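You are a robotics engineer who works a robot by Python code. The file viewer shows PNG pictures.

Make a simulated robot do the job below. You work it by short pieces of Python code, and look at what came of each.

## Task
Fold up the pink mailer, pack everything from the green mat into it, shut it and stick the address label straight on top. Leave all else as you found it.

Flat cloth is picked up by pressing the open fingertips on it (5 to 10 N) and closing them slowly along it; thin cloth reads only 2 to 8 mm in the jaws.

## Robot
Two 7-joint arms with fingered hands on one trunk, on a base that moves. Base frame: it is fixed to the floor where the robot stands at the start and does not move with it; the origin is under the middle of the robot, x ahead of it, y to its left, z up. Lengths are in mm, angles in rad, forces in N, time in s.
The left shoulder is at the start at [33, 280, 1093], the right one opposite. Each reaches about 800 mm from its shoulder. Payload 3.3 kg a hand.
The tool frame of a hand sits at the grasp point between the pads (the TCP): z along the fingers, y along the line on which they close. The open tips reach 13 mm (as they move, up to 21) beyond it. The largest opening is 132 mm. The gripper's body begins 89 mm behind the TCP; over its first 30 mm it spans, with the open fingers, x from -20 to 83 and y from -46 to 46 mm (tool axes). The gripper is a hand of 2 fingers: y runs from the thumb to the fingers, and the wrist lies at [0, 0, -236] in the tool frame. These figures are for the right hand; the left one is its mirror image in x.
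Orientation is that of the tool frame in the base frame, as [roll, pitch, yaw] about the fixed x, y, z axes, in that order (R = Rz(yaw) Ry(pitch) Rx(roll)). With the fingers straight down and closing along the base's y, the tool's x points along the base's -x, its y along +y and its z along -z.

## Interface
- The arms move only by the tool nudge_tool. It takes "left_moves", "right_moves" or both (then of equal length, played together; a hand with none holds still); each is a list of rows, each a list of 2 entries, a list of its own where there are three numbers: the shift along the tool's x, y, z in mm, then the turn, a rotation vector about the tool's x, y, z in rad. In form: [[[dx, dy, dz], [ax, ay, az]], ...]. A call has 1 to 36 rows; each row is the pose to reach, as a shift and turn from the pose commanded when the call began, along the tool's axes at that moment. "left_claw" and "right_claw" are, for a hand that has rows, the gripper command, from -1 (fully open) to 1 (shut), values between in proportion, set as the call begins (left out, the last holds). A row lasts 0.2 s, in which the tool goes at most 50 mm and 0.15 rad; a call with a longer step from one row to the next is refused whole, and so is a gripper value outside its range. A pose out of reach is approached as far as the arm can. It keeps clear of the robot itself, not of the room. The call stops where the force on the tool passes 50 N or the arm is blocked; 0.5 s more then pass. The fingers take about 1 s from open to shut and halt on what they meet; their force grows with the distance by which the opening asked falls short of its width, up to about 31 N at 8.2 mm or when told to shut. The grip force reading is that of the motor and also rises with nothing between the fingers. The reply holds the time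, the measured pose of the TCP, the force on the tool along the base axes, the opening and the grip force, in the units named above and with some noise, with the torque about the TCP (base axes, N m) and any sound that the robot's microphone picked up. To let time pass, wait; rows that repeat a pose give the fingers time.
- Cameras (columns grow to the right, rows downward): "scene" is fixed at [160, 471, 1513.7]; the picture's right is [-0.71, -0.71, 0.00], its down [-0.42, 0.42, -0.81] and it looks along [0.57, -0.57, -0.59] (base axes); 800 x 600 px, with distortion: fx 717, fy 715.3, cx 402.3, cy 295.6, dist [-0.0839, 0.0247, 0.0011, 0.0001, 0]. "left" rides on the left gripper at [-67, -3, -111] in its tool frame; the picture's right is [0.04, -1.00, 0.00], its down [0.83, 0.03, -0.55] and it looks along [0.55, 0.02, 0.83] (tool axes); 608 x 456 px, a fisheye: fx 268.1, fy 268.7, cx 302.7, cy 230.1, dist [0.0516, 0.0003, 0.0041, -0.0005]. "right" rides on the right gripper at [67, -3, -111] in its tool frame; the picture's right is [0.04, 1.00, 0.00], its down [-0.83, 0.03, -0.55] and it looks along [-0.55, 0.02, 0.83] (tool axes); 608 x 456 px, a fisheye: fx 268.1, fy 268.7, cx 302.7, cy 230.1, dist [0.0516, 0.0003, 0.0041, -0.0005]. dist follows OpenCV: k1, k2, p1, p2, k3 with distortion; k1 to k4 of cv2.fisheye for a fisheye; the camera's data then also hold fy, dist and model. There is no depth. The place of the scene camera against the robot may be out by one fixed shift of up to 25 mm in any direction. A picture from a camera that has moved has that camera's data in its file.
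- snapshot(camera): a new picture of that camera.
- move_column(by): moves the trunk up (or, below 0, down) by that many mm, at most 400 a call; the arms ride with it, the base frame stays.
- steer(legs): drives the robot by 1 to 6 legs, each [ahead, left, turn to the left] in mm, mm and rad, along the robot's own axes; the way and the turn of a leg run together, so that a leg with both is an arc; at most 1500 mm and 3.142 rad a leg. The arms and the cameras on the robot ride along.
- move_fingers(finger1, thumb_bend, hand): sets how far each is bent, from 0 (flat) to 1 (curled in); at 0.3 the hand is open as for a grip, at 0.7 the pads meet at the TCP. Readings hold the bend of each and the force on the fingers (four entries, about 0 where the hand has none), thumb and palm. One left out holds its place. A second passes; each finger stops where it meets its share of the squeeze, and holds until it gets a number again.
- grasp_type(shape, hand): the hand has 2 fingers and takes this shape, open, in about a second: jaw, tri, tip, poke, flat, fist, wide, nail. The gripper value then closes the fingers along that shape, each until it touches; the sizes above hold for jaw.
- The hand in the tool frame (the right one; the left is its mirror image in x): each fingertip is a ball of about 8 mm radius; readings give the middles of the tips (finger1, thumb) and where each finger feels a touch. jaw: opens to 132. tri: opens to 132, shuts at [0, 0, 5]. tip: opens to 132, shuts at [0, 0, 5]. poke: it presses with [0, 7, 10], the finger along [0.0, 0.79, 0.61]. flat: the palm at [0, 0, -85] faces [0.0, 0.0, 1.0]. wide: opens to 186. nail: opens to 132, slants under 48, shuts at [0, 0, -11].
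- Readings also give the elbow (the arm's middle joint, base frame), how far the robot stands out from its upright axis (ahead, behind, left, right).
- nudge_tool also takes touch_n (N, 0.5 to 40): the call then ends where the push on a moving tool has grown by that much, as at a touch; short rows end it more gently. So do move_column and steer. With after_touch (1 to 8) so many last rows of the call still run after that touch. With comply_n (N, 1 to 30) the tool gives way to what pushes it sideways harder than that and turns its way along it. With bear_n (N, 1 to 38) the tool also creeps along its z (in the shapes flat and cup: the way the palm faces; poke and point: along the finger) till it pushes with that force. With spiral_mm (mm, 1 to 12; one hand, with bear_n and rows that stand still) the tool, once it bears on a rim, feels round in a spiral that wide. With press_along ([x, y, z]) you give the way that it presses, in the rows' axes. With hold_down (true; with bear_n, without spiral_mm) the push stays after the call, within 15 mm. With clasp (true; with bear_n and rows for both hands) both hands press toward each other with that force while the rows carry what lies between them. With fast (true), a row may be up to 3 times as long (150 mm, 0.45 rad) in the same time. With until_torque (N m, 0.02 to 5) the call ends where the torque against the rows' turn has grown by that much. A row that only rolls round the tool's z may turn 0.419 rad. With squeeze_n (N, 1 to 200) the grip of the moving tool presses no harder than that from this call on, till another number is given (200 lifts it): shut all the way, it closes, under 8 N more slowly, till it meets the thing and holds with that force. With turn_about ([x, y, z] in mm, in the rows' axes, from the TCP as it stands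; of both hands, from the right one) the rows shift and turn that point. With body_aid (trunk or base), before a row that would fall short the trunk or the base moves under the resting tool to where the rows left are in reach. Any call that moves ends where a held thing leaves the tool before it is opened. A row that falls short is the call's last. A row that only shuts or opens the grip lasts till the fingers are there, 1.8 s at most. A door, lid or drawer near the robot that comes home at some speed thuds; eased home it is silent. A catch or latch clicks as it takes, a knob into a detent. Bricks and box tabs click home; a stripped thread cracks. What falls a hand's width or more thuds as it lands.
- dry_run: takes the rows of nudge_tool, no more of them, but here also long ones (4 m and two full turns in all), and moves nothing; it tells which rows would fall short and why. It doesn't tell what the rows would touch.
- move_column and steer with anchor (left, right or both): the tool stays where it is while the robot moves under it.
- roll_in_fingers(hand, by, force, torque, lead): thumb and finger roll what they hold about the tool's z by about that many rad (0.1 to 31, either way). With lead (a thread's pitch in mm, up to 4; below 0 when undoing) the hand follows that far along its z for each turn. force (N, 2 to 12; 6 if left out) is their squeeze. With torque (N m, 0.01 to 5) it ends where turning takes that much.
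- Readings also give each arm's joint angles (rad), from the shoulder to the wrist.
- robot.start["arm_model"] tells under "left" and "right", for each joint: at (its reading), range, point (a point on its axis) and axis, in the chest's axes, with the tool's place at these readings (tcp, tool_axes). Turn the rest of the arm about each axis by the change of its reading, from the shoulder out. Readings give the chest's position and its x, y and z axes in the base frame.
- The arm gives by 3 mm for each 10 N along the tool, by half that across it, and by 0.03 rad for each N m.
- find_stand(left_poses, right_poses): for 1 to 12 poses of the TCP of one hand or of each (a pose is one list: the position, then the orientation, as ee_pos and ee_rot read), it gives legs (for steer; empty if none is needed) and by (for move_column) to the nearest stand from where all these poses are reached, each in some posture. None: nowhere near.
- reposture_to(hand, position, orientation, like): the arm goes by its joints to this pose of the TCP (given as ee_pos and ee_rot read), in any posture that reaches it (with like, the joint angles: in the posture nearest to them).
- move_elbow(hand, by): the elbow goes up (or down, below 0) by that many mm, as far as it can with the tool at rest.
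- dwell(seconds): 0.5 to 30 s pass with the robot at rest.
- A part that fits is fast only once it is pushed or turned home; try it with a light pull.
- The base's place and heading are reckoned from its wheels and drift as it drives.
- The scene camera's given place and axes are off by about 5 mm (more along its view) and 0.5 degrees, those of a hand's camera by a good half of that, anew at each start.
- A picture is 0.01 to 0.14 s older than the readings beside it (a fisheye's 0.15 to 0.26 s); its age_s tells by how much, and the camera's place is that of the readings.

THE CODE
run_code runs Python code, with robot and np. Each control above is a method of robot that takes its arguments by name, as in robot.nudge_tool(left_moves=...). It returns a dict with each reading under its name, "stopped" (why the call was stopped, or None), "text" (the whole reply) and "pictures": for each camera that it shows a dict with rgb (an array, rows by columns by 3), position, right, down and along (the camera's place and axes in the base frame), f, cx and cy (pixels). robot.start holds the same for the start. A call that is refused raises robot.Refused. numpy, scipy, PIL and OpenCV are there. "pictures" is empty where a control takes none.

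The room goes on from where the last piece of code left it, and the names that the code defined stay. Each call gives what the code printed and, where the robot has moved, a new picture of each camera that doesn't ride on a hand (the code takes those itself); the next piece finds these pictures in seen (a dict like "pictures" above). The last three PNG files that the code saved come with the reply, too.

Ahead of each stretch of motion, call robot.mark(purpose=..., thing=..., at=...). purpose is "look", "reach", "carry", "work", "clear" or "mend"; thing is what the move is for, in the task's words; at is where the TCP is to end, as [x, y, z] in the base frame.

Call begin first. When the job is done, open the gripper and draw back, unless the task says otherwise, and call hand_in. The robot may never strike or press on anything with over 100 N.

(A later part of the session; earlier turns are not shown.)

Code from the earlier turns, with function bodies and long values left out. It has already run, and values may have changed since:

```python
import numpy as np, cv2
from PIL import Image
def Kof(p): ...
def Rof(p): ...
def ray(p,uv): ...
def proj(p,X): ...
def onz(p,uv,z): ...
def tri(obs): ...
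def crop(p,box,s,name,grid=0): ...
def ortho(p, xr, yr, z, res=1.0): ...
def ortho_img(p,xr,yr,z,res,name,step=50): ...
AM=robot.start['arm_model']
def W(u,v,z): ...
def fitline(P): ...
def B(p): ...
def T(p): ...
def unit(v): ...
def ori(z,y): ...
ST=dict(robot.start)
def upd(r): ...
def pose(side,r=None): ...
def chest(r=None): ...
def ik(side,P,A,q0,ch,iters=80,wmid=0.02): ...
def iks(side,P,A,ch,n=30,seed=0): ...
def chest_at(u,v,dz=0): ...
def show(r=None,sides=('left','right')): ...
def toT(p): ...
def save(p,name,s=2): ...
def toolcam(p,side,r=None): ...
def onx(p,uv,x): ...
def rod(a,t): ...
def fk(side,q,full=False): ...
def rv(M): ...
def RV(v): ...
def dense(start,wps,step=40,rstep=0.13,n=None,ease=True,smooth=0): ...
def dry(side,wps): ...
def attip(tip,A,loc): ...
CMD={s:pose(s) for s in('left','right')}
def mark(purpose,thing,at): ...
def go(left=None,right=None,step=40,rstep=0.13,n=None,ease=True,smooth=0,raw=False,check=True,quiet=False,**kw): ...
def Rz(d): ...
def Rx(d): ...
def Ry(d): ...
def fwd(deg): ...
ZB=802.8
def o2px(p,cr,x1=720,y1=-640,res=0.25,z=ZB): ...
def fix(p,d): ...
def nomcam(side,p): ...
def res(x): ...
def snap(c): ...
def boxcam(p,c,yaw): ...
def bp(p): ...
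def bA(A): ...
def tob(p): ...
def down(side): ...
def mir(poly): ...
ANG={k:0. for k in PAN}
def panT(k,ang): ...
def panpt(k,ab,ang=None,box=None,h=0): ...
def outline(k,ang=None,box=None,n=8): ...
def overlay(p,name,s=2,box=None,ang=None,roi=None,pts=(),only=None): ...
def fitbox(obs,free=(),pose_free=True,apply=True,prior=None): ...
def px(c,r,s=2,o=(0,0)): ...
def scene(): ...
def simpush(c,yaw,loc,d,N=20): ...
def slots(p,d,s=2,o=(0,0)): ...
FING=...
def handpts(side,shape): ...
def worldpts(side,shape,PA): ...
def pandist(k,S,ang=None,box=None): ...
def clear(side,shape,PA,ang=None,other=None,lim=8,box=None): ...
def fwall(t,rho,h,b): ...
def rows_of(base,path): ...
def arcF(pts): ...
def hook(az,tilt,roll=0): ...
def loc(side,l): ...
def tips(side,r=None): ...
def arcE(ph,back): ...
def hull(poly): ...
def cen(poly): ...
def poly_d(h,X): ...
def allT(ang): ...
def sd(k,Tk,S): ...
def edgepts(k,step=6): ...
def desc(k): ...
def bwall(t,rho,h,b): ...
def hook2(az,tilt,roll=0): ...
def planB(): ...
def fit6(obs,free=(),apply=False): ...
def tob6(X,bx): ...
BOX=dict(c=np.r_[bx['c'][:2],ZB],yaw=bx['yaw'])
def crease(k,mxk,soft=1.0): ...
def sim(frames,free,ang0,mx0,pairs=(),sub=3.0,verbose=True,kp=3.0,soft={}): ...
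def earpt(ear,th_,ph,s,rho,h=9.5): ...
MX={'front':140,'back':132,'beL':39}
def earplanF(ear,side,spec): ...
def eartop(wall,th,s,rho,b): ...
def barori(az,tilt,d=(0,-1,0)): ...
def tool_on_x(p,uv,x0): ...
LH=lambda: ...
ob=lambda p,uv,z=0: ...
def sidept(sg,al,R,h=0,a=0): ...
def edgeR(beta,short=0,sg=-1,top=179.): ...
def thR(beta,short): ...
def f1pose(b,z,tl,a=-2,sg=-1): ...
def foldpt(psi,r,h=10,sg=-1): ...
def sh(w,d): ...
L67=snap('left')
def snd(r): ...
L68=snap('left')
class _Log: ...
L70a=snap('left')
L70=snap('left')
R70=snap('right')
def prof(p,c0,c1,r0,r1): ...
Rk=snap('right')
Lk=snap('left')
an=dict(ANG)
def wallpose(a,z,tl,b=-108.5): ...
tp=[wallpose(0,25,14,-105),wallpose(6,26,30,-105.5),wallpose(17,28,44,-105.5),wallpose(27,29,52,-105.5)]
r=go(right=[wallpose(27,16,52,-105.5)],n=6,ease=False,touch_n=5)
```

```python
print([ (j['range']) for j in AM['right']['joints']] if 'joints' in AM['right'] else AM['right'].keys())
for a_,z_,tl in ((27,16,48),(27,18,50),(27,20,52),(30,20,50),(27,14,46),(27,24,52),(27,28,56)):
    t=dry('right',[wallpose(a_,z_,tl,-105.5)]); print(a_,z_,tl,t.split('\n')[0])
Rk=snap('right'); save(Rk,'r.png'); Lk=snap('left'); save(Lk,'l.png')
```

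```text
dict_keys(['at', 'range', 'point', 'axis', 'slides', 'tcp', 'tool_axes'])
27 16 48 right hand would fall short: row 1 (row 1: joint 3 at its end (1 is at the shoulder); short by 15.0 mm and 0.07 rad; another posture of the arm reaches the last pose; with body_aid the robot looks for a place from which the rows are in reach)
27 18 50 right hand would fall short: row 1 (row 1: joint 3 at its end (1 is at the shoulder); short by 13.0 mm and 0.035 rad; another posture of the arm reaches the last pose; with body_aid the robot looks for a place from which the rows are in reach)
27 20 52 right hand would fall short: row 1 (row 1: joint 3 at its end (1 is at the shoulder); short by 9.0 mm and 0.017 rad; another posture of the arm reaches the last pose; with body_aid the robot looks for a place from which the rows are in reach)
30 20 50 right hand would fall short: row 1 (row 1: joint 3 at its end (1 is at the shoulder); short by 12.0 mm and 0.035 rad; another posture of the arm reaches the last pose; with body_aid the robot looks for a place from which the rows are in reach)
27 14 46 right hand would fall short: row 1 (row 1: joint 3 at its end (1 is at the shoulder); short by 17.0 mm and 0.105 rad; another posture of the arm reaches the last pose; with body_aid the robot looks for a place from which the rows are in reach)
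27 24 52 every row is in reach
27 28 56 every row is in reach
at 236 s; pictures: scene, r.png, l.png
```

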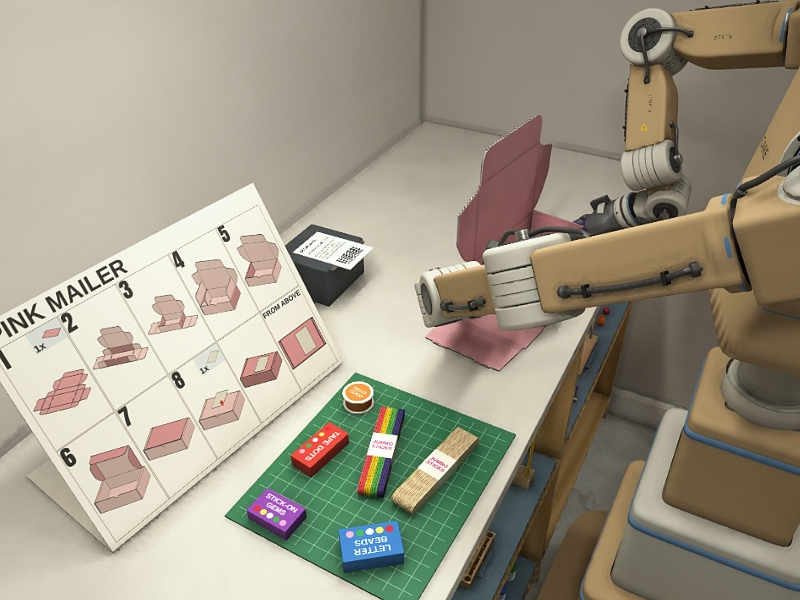

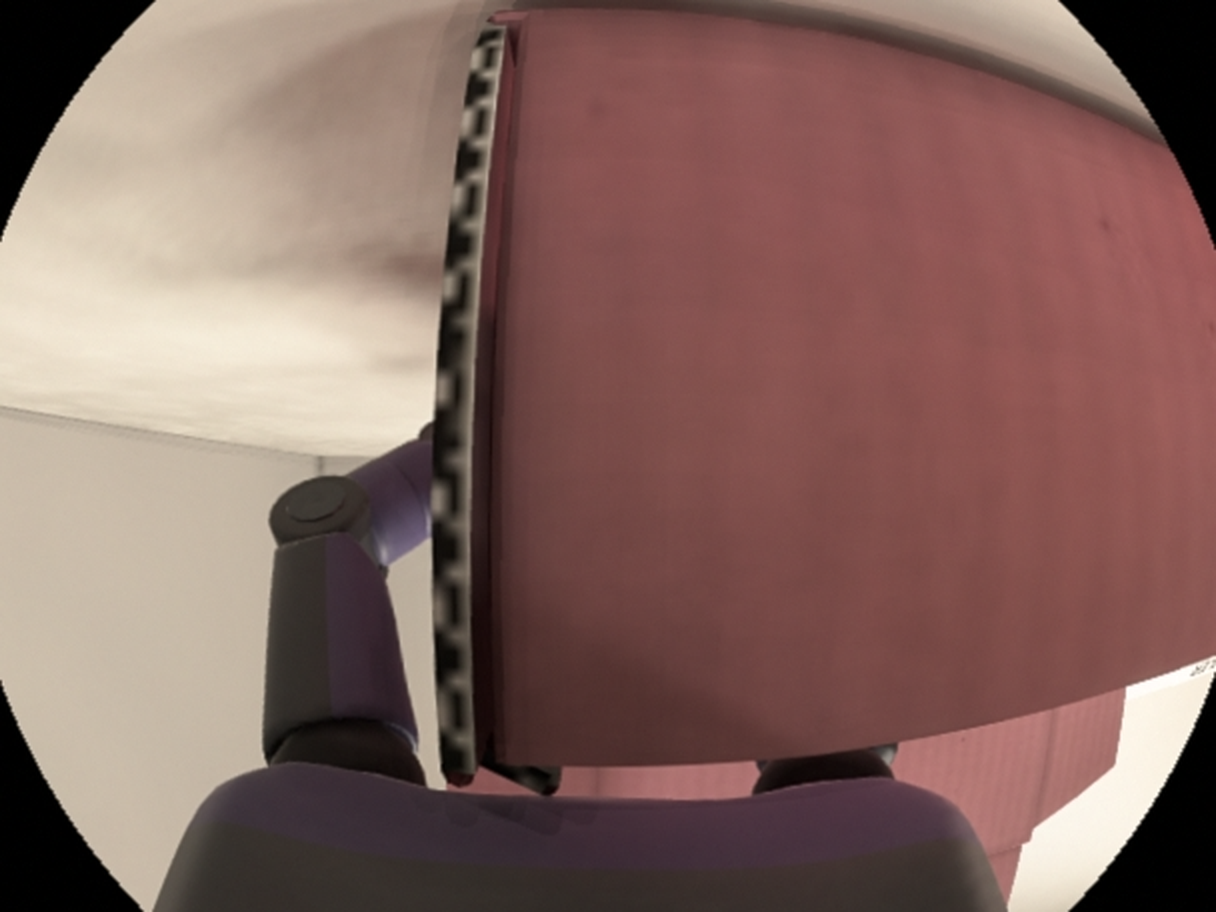

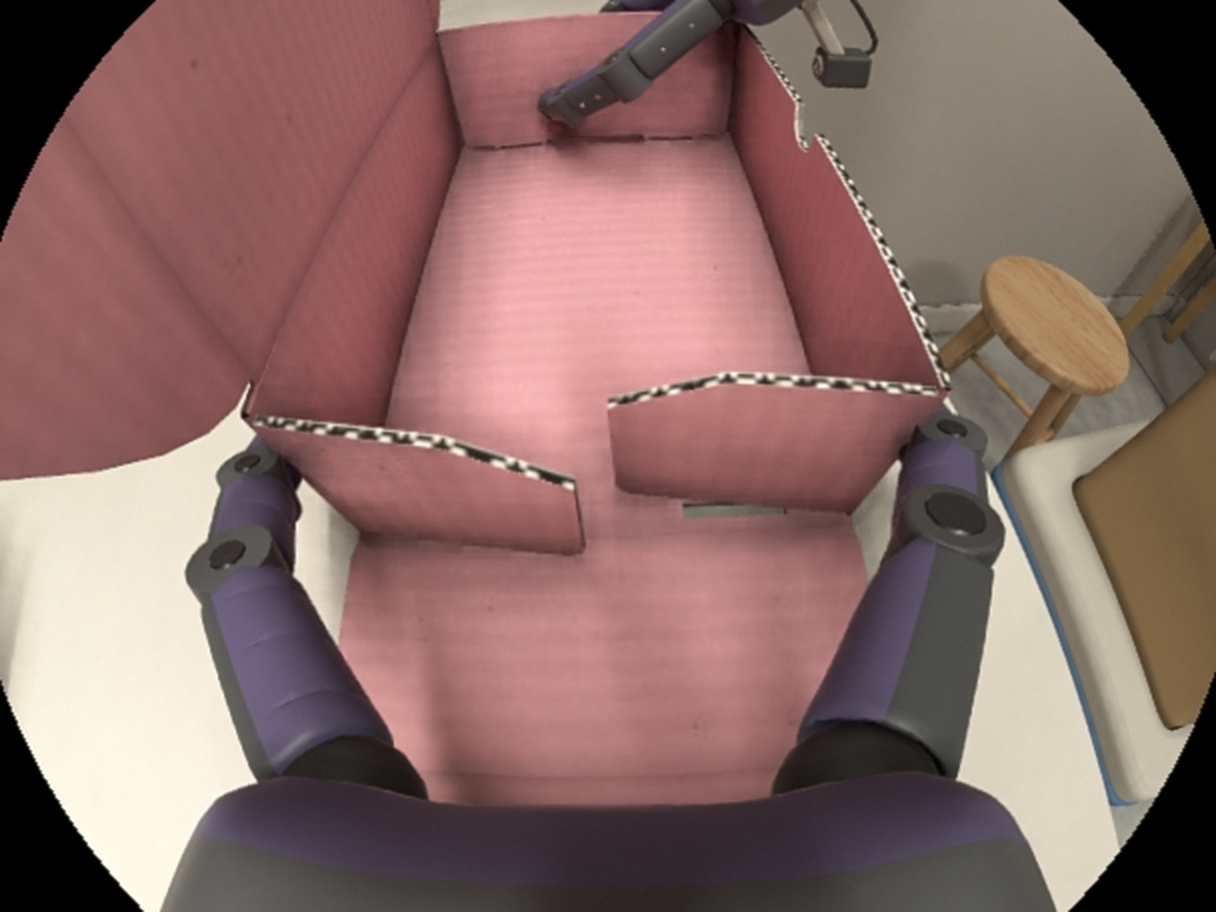

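```python
print(AM['right']['range'])
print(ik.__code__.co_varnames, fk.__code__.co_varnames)
ch=chest(); q0=np.array(ST['right_joint angles']); print(q0)
P,A=pose('right')
try:
    print(ik('right',P,A,q0,ch))
except Exception as e: print(e)
import inspect; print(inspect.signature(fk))
```

```text
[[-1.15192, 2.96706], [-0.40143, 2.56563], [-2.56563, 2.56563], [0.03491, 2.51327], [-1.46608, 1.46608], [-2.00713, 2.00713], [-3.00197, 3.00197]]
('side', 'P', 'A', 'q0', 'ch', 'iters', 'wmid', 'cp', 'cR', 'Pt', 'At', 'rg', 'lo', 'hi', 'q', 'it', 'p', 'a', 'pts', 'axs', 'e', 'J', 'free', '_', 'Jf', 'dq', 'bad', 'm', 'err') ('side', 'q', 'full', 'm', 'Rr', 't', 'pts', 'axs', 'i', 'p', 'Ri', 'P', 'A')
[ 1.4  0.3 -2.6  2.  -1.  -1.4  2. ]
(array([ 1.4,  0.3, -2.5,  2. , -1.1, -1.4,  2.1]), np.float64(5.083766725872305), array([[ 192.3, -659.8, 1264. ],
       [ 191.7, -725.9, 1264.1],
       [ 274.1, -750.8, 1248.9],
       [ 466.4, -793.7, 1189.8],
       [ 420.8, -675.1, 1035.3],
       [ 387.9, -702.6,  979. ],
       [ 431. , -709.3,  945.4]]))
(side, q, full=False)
at 236 s; pictures: none, as the robot has not moved
```

```python
for a_,z_,tl in ((27,27,58),(27,25,57),(27,23,56),(27,21,55),(27,27,61),(27,24,60),(30,22,58)):
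    t=dry('right',[wallpose(27,28,54,-105.5),wallpose(a_,z_,tl,-105.5)]); print(a_,z_,tl,t.split('\n')[0][:150], clear('right','o20',wallpose(a_,z_,tl,-105.5),ANG,lim=8))
```

```text
27 27 58 every row is in reach {'th-beR': 5.1, 'th-outR': 2.6, 'palm-front': -0.1, 'palm-feR': 0.8, 'palm-outR': -3.3, 'palm-topR': -5.1, 'palm-inR': -4.0}
27 25 57 every row is in reach {'th-beR': 5.1, 'th-outR': 2.6, 'palm-front': -0.0, 'palm-feR': 0.4, 'palm-outR': -3.7, 'palm-topR': -5.5, 'palm-inR': -4.4}
27 23 56 every row is in reach {'th-beR': 5.1, 'th-outR': 2.6, 'palm-front': 0.1, 'palm-feR': 0.1, 'palm-outR': -4.1, 'palm-topR': -6.0, 'palm-inR': -4.9}
27 21 55 every row is in reach {'th-beR': 5.1, 'th-outR': 2.6, 'palm-front': 0.2, 'palm-feR': -0.3, 'palm-outR': -4.5, 'palm-topR': -6.4, 'palm-inR': -5.3}
27 27 61 every row is in reach {'th-beR': 5.1, 'th-outR': 2.6, 'palm-front': -5.6, 'palm-feR': -4.2, 'palm-outR': -7.8, 'palm-topR': -9.9, 'palm-inR': -8.8, 'cam-table': 7.9}
27 24 60 every row is in reach {'th-beR': 5.1, 'th-outR': 2.6, 'palm-front': -6.5, 'palm-feR': -5.5, 'palm-outR': -9.1, 'palm-topR': -11.3, 'palm-inR': -10.2, 'cam-table': 7.5}
30 22 58 every row is in reach {'th-beR': 5.1, 'th-outR': 2.6, 'palm-front': -2.8, 'palm-feR': -4.0, 'palm-outR': -8.0, 'palm-topR': -10.1, 'palm-inR': -9.0}
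at 236 s; pictures: scene
```

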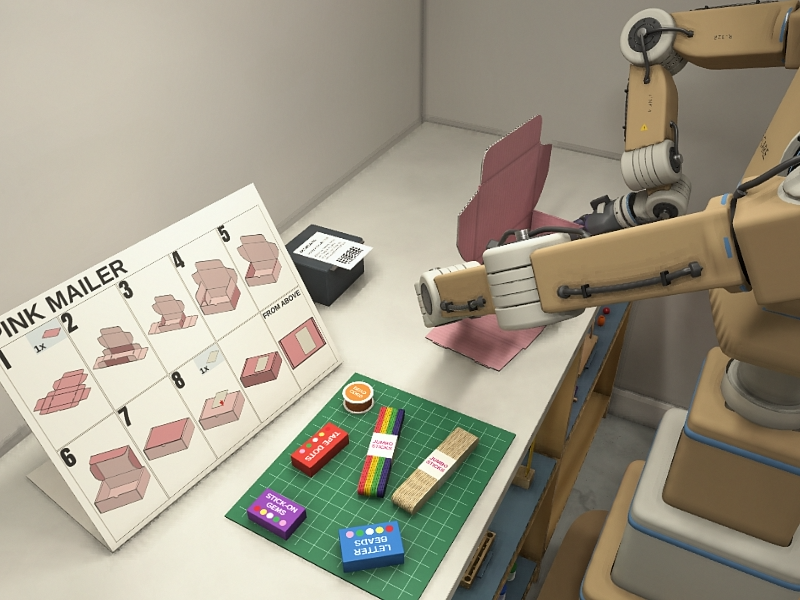

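```python
r=go(right=[wallpose(28,27,53.5,-105.5),wallpose(29,21,56,-105.5)],n=6,ease=False,touch_n=5)
tips('right'); print(tob(pose('right')[0]),snd(r))
Rk=snap('right'); crop(Rk,(200,350,310,420),9,'r.png'); Lk=snap('left'); crop(Lk,(200,0,450,100),4,'l.png')
```

```text
NOTE ["right joints allow a turn about the tool's z of: [1.222, -5.411]", "stopped in row 6 (right hand): the force on the tool changed by as much as was asked; the commanded pose now lies on the row's line, as far along as the tool got"]
t 238.0 stopped: stopped in row 6 (right hand): the force on the tool changed by as much as was asked; the commanded pose now lies on the row's line, as far along as the tool got {}
right P [ 575.2 -736.1  827.7] z [0.8, -0.13, -0.58] y [0.16, 0.99, 0.01] F [-0.1  0.3  1.6] w 22.8 gf 0.2 ff [1.8, 0.0, 0.1, 0.0, 2.1, 1.9]
    q [1.34, 0.3, -2.519, 1.93, -1.082, -1.477, 2.061] elbow [ 463.5 -799.7 1172.3] tips [[-0.1, 6.4, 0.9], [0.3, -18.5, 2.3]]
  tips [array([ 28.3, -99.6,  24.5]), array([  29.2, -124.5,   23.1])] touch [array([  28. , -105.1,   24.3]), array([  29.1, -117.4,   24.3])] [[0.2, 0.9, 0.8], [-0.6, -11.4, 1.6]]
[  27.5 -106.    24.9] ["stopped in row 6 (right hand): the force on the tool changed by as much as was asked; the commanded pose now lies on the row's line, as far along as the tool got"]
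at 238 s; pictures: scene, r.png, l.png
```

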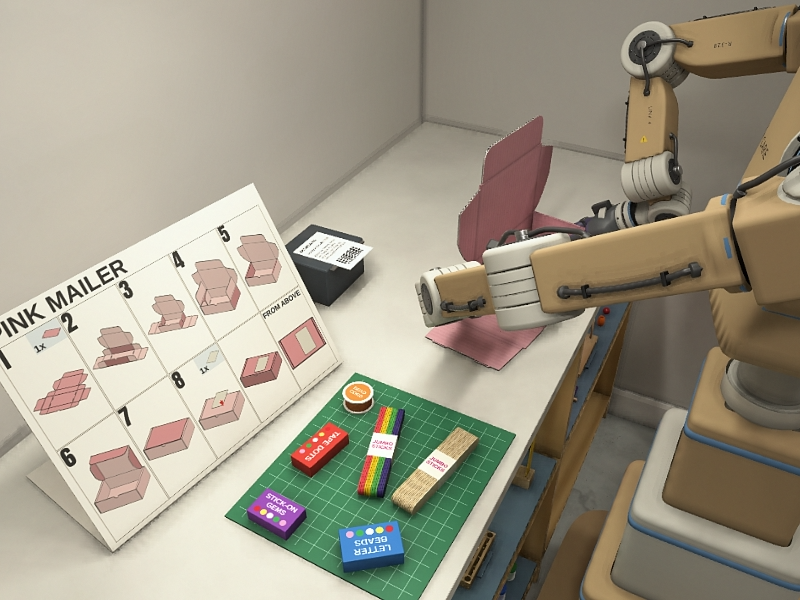

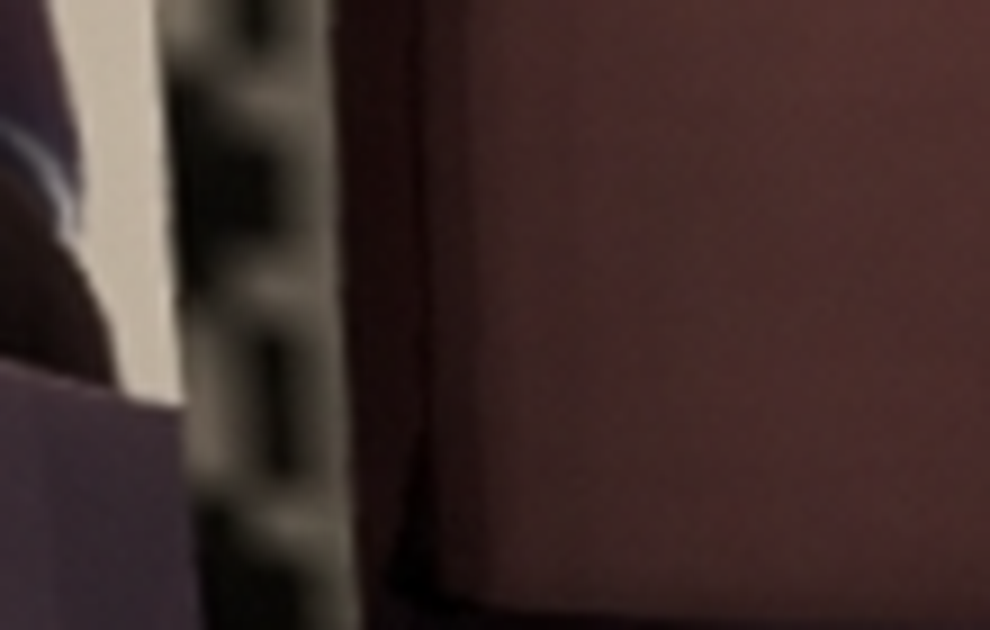

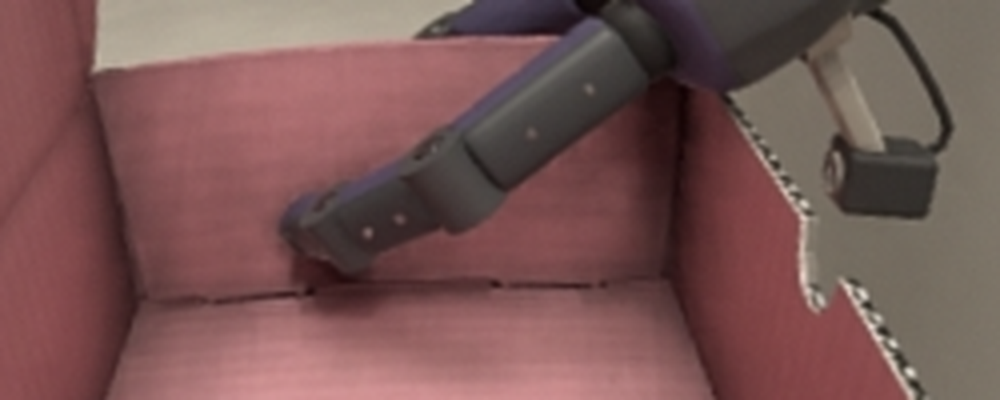

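```python
print(tob(CMD['right'][0]))
r=go(right=[CMD['right']],n=10,right_claw=1,squeeze_n=18,bear_n=25,press_along=down('right'))
tips('right'); print(tob(pose('right')[0]),snd(r))
Rk=snap('right'); save(Rk,'r.png'); Lk=snap('left'); crop(Lk,(225,60,380,90),8,'l.png')
```

```text
[  27.6 -106.    24.6]
NOTE ["right joints allow a turn about the tool's z of: [0.873, -5.236]"]
t 240.7 stopped: None {}
right P [ 575.9 -735.7  825.3] z [0.8, -0.13, -0.58] y [0.16, 0.99, 0.0] F [ 0.1 -1.9 24.2] w 14.7 gf 18.0 ff [11.9, 0.1, 0.0, 0.1, 16.7, 10.9]
    q [1.347, 0.276, -2.539, 1.913, -1.07, -1.449, 2.068] elbow [ 463.7 -793.6 1173.3] tips [[0.2, 3.4, 1.4], [-0.3, -15.7, 2.8]]
  tips [array([  29.2, -102.1,   21.5]), array([  30.6, -121.2,   21.1])] touch [array([  29.2, -106.7,   22.1]), array([  31.1, -116. ,   20.2])] [[-0.3, -1.2, 1.1], [0.1, -10.5, 3.7]]
[  28.2 -105.5   22.5] []
at 241 s; pictures: scene, r.png, l.png
```

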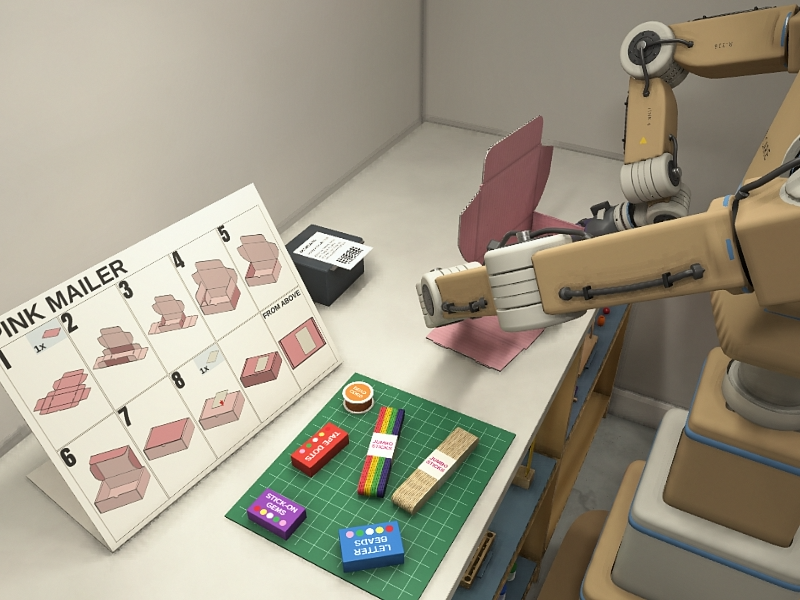

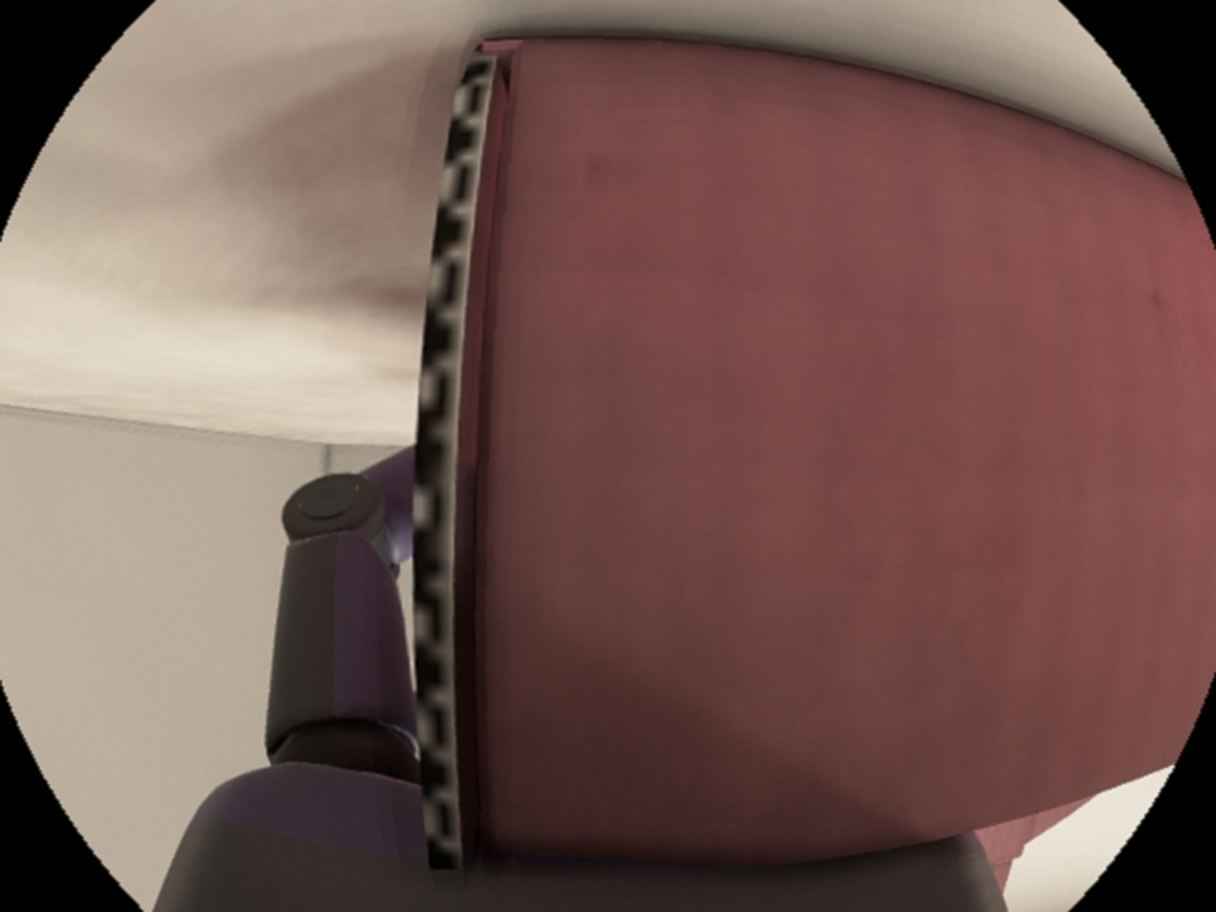

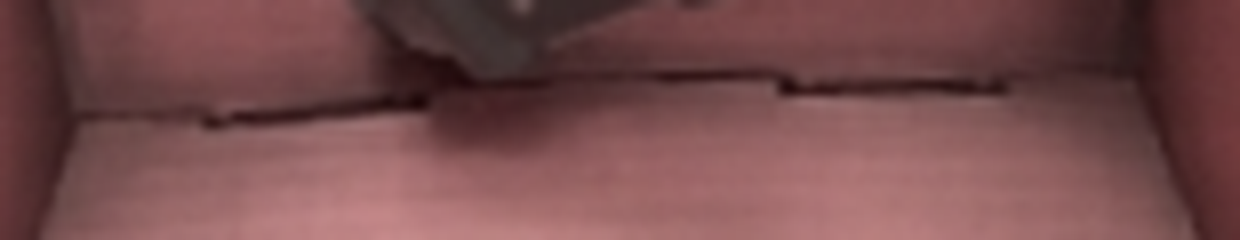

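```python
def avg(c,n=4):
    ps=[snap(c) for _ in range(n)]; p=dict(ps[0]); p['rgb']=np.mean([q['rgb'].astype(float) for q in ps],0).astype(np.uint8); return p
L72=avg('left')
for nm,p in (('67',L67),('68',L68),('70a',L70a),('70',L70),('72',L72)):
    g=prof(p,255,263,4,22); print(nm,'top',np.round(g[:,1]).astype(int))
    for c0,c1 in ((310,318),(330,342),(355,362)): print('    ',c0,np.round(prof(p,c0,c1,64,78)[:,0]).astype(int))
im=np.concatenate([p['rgb'][62:80,305:372] for p in (L70a,L70,L68,L72)],0); Image.fromarray(im).resize((67*16,72*16),Image.NEAREST).save('c.png')
```

```text
67 top [163 163 165 166 167 169 170 170 170 166 153 125  97  90  94  97  98  99]
     310 [132 126 120 116 114 111 103  64  99 109 114 120 125 131]
     330 [136 130 124 117 116 118 116  94  68  86 133 149 145 147]
     355 [ 96  94  90  85  84  82  74  78  85  94 107 113 115 121]
68 top [180 179 181 182 182 184 184 184 185 184 183 163 115  97  99 103 105 107]
     310 [139 134 129 123 116 109 106  84  77 108 113 120 126 132]
     330 [145 140 133 126 122 116 111 104  70  60 108 147 146 148]
     355 [102 100  96  91  85  82  82  75  92 100 106 112 113 118]
70a top [159 159 162 164 165 166 166 164 148 124 106 104 106 108 109 110 110 110]
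     310 [131 128 125 120 115 112  95  81  85  94 103 114 124 131]
     330 [147 144 142 137 134 131 125  96  74 108 123 134 135 140]
     355 [111 108 105 102 100 103  88  71  71  82  99 111 116 123]
70 top [181 180 181 182 183 185 185 186 183 167 136 107 106 110 111 111 111 110]
     310 [138 128 122 118 114  64  80 114 112 118 126 135 141 149]
     330 [138 132 126 126 126 120  84  60 106 152 156 160 158 163]
     355 [100  96  93  91  88  67  86  97 107 117 124 129 132 138]
72 top [176 178 180 181 181 182 182 182 181 172 136 103 102 105 106 107 109 109]
     310 [117 109 103  98  88  54  97 111 114 120 126 134 140 147]
     330 [119 113 108 111 110  99  64  76 121 142 143 148 150 154]
     355 [ 73  71  70  69  65  70  76  82  88  95  99 105 112 118]
at 241 s; pictures: c.png
```

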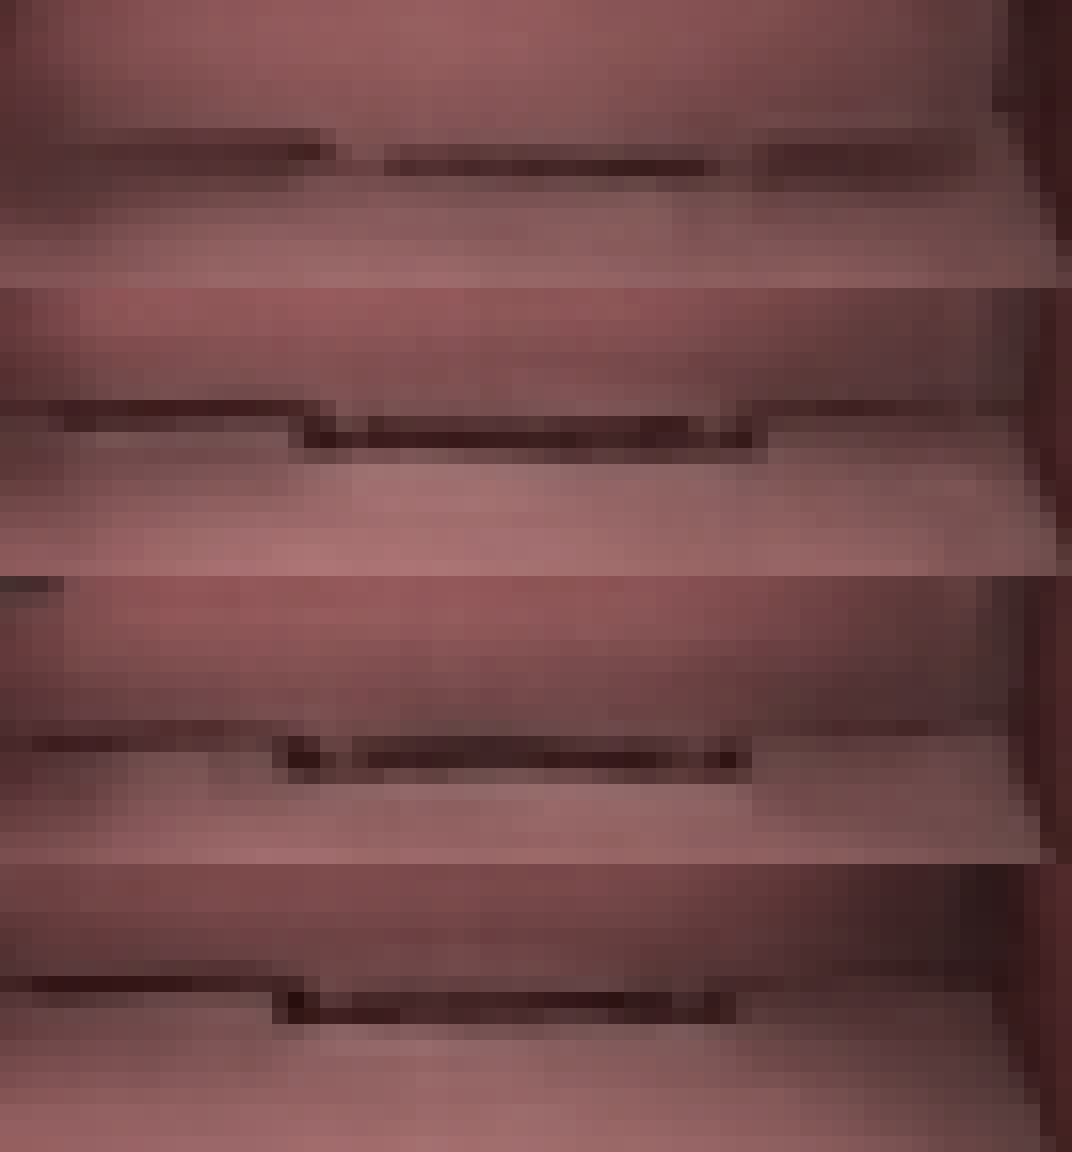

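```python
import inspect
show()
pl=snap('left'); pr=snap('right'); ps=scene()
save(pl,'L.png',2); save(pr,'R.png',2); save(ps,'S.png',1.6)
print(ANG, MX)
```

```text
t 240.7 stopped: None {}
left P [ 583.6 -530.8  839.9] z [-0.12, -0.88, -0.45] y [0.99, -0.14, 0.0] F [ 1.3 -0.3 -0.6] w 152.1 gf 13.6 ff [14.5, 0.0, 0.0, 0.0, 13.4, 0.1]
    q [1.075, 0.033, -1.951, 0.721, -0.12, 0.756, 2.524] elbow [ 446.2 -188.1 1111.9] tips [[0.0, 82.2, -1.3], [-0.5, -80.2, 1.3]]
right P [ 575.9 -735.7  825.3] z [0.8, -0.13, -0.58] y [0.16, 0.99, 0.0] F [ 0.1 -1.9 24.2] w 14.7 gf 18.0 ff [11.9, 0.1, 0.0, 0.1, 16.7, 10.9]
    q [1.347, 0.276, -2.539, 1.913, -1.07, -1.449, 2.068] elbow [ 463.7 -793.6 1173.3] tips [[0.2, 3.4, 1.4], [-0.3, -15.7, 2.8]]
{'base': 0.0, 'front': 90, 'back': 90, 'lid': np.float64(1.8721747793616412), 'tuck': 0.0, 'feL': np.float64(99.54892877442555), 'beL': np.float64(82.14263128392565), 'outL': 0.0, 'topL': 0.0, 'inL': 0.0, 'dustL': 0.0, 'feR': 90, 'beR': 90, 'outR': 90, 'topR': 90, 'inR': 90, 'dustR': 0.0} {'front': 156, 'back': 132, 'beL': 171, 'feL': 172, 'beR': 171, 'feR': 174}
at 241 s; pictures: L.png, R.png, S.png
```

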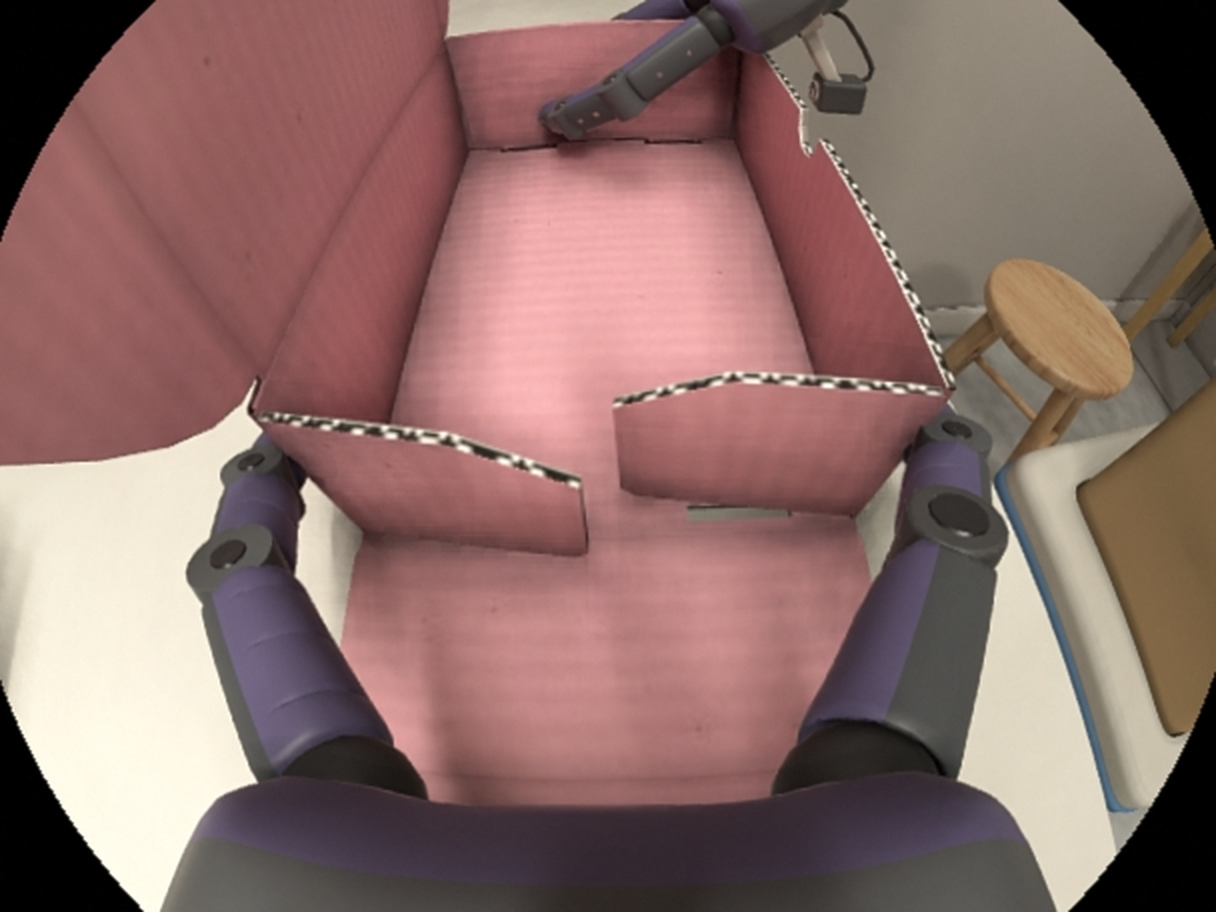

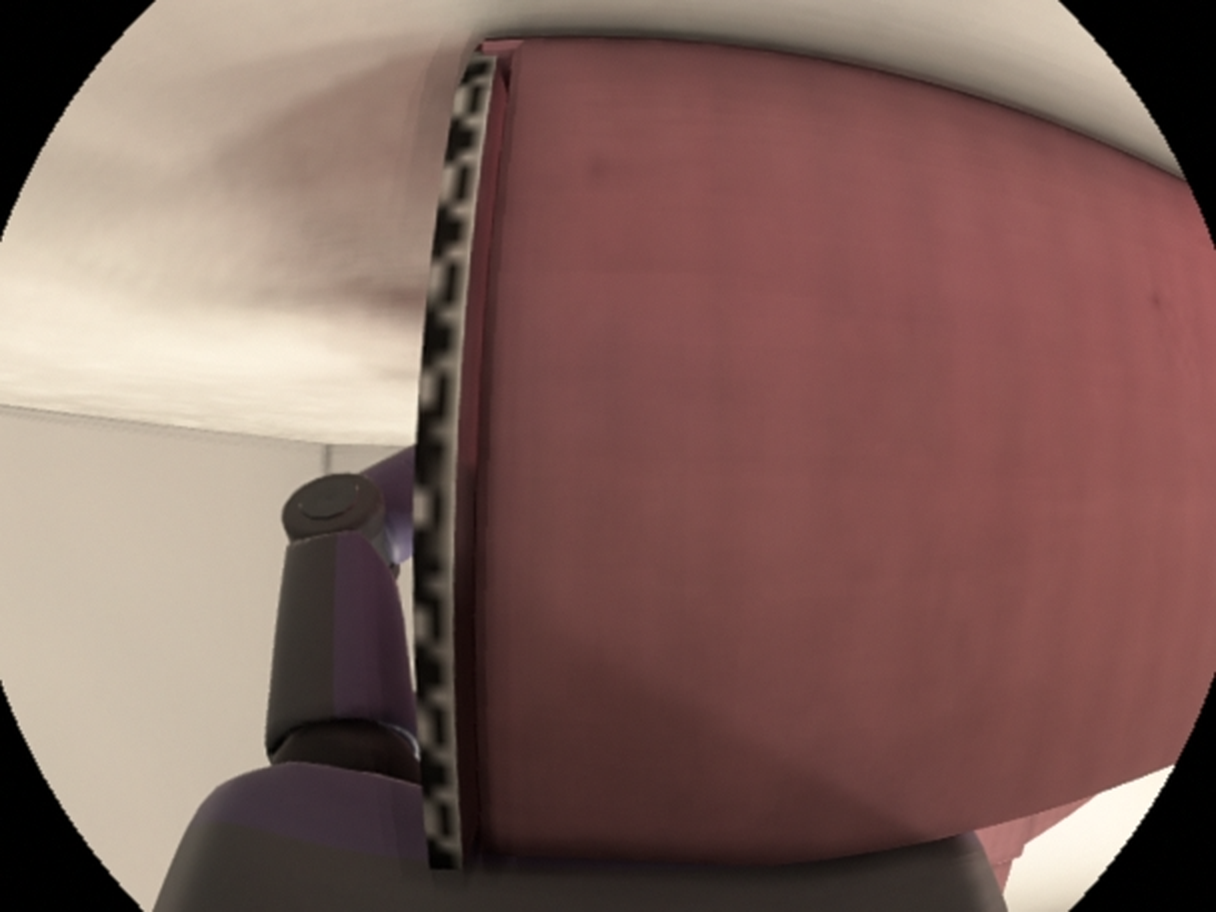

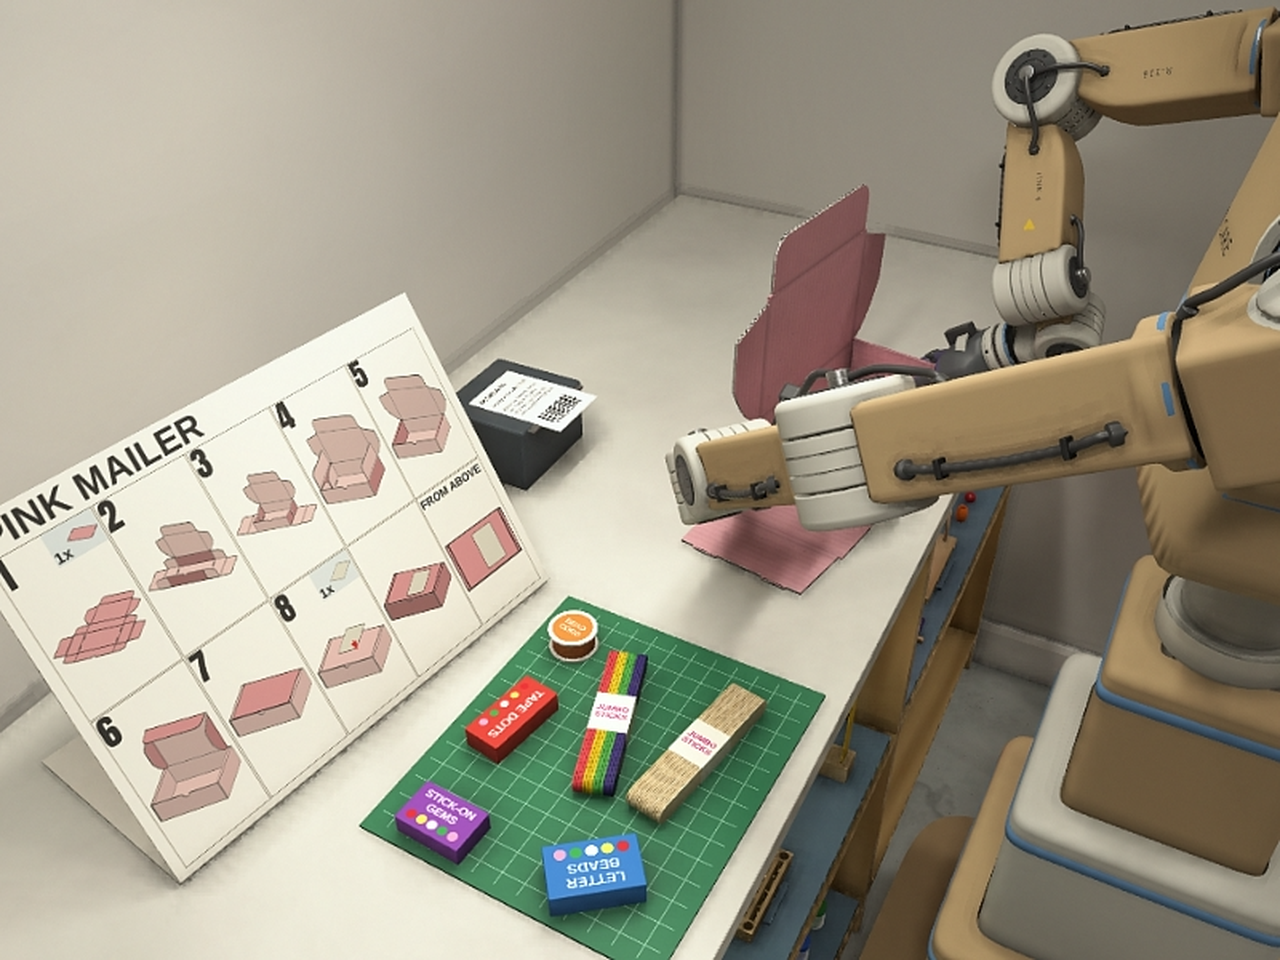

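```python
pl=avg('left',8)
crop(pl,(215,0,395,100),7,'L.png')
crop(pl,(235,60,375,85),10,'L2.png')
pr=avg('right',4)
crop(pr,(210,5,290,85),10,'R.png')
print(pl['position'],pr['position'], tob(pl['position']), tob(pr['position']))
```

```text
[ 589.6 -463.6  942.8] [ 449.1 -716.2  837.1] [ -2.  165.3 140. ] [-100.1 -106.6   34.3]
at 241 s; pictures: L.png, L2.png, R.png
```

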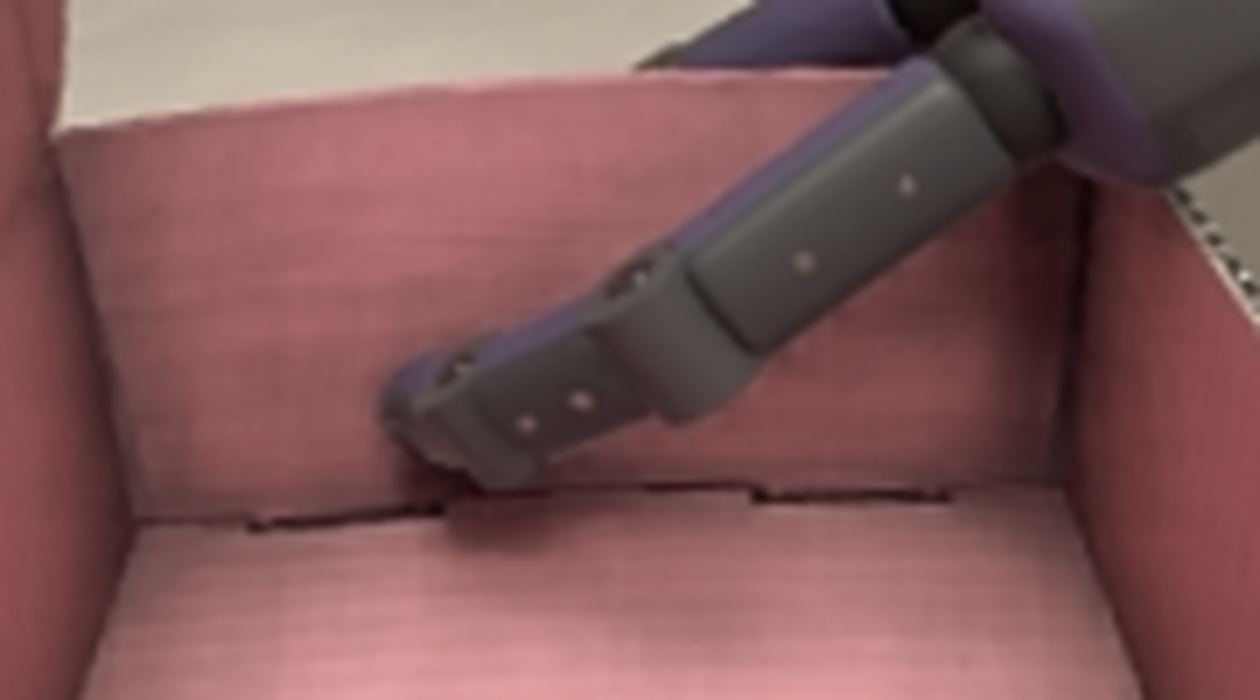

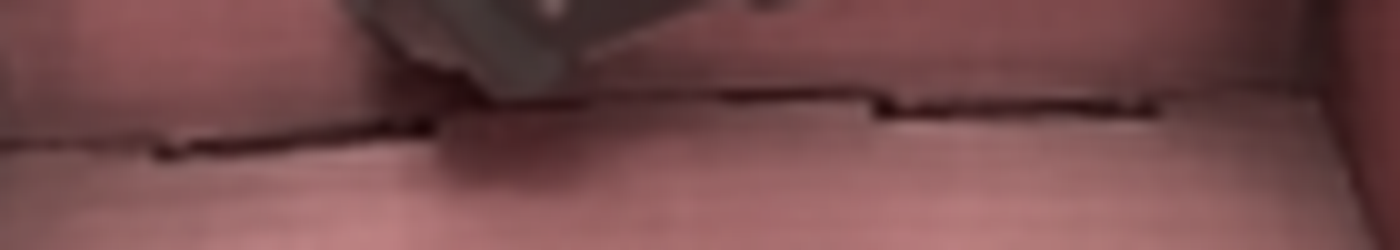

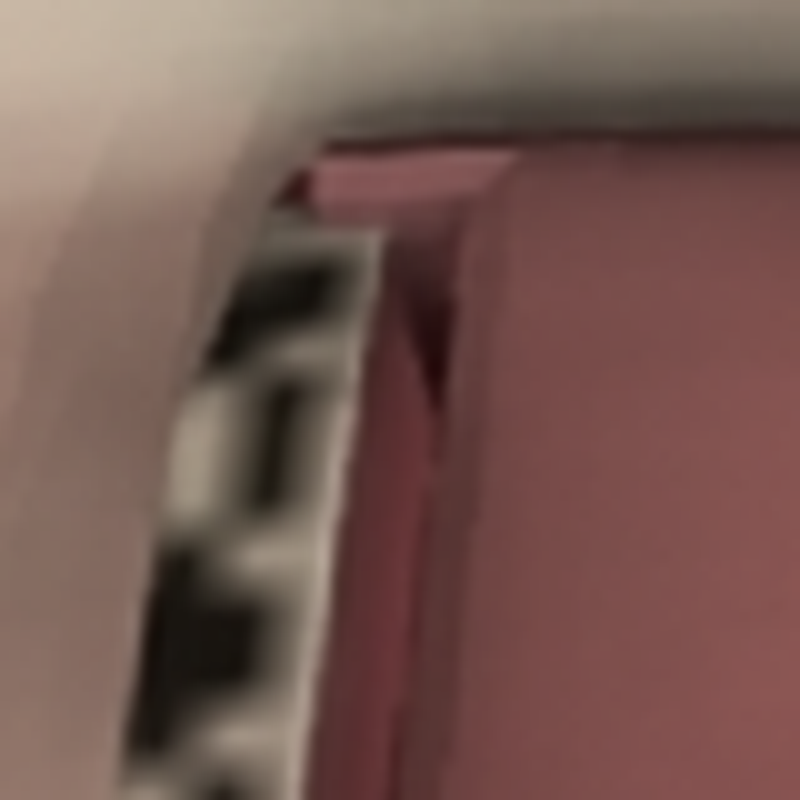

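```python
print(ST['text'])
for q in [(170,385),(195,383),(150,392),(110,420)]:
    print(q, tob(onz(pr,q,ZB+68)), )
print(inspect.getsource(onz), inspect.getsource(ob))
P,A=pose('right'); print(tob(P), np.degrees(np.arccos(-A[2,2])))
P,A=CMD['right']; print(tob(P), np.degrees(np.arccos(-A[2,2])))
```

```text
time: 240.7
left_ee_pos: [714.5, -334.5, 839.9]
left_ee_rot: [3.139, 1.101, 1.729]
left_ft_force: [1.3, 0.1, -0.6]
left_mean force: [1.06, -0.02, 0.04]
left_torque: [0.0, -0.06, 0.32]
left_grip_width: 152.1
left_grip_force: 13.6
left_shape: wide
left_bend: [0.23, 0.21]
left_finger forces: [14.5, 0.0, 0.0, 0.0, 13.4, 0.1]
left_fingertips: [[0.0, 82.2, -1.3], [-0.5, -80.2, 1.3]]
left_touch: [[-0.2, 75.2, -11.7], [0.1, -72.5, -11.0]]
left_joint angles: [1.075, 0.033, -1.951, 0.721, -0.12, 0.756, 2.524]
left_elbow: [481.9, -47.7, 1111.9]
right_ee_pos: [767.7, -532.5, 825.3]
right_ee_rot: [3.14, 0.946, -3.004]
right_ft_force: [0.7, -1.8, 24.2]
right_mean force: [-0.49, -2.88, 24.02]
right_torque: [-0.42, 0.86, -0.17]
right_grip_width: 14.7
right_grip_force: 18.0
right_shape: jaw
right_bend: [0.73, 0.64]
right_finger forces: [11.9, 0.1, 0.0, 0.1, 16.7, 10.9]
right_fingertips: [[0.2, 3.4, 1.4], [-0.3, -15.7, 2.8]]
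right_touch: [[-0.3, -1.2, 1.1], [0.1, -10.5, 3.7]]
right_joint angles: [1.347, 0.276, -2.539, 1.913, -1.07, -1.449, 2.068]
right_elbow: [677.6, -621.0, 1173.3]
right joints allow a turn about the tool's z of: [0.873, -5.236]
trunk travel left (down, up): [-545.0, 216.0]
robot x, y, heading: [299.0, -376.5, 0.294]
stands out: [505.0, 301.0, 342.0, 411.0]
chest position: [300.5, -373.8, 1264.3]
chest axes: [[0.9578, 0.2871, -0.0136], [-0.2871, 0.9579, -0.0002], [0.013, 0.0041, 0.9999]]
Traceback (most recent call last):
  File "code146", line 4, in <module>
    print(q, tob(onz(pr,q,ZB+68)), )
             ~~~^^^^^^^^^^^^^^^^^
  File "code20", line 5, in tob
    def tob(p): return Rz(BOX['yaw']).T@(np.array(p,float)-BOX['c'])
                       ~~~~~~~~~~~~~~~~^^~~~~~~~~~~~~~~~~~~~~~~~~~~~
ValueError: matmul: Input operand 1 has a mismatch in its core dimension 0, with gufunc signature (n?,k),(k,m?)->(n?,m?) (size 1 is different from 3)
at 241 s; pictures: none, as the robot has not moved
```

```python
P,A=pose('right'); print(tob(P), np.degrees(np.arccos(-A[2,2])))
P,A=CMD['right']; print(tob(P), np.degrees(np.arccos(-A[2,2])))
pb=tob(P); tl0=np.degrees(np.arccos(-A[2,2]))
tgt=(P+np.array([0,0,-0.5]), RV(Rz(BOX['yaw'])@np.array([0,-1,0.])*np.radians(5))@A)
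print(tgt[1][:,2])
mark('work','pink mailer right side wall',tgt[0])
dn=(A.T@np.array([0,0,-1.])).tolist()
r=go(right=[tgt,tgt],n=6,squeeze_n=10,right_claw=1,bear_n=36,press_along=dn)
print(snd(r), r['right_torque'], r['right_mean force'] if 'right_mean force' in r else '')
P,A=pose('right'); print(tob(P), np.degrees(np.arccos(-A[2,2])))
pl2=avg('left',8); crop(pl2,(215,0,395,100),7,'L.png'); crop(pl2,(235,60,375,85),10,'L2.png')
```

```text
[  28.2 -105.5   22.5] 54.201859824721566
[  29.8 -105.2   17.7] 54.201859824721566
[ 0.8 -0.1 -0.5]
NOTE ["right joints allow a turn about the tool's z of: [1.047, -5.236]"]
t 242.2 stopped: None {}
right P [ 575.5 -732.5  822.6] z [0.82, -0.14, -0.56] y [0.18, 0.98, 0.0] F [ 3.7 -0.7 36.7] w 15.1 gf 10.4 ff [3.8, 0.0, 0.1, 0.0, 11.1, 29.5]
    q [1.288, 0.312, -2.47, 1.876, -1.075, -1.503, 2.012] elbow [ 456.  -801.5 1159.8] tips [[0.3, 2.2, 1.4], [-0.2, -18.7, 3.8]]
[] [-0.82, 2.78, -0.88] 
[  27.3 -102.3   19.8] 56.093170423720316
at 242 s; pictures: scene, L.png, L2.png
```

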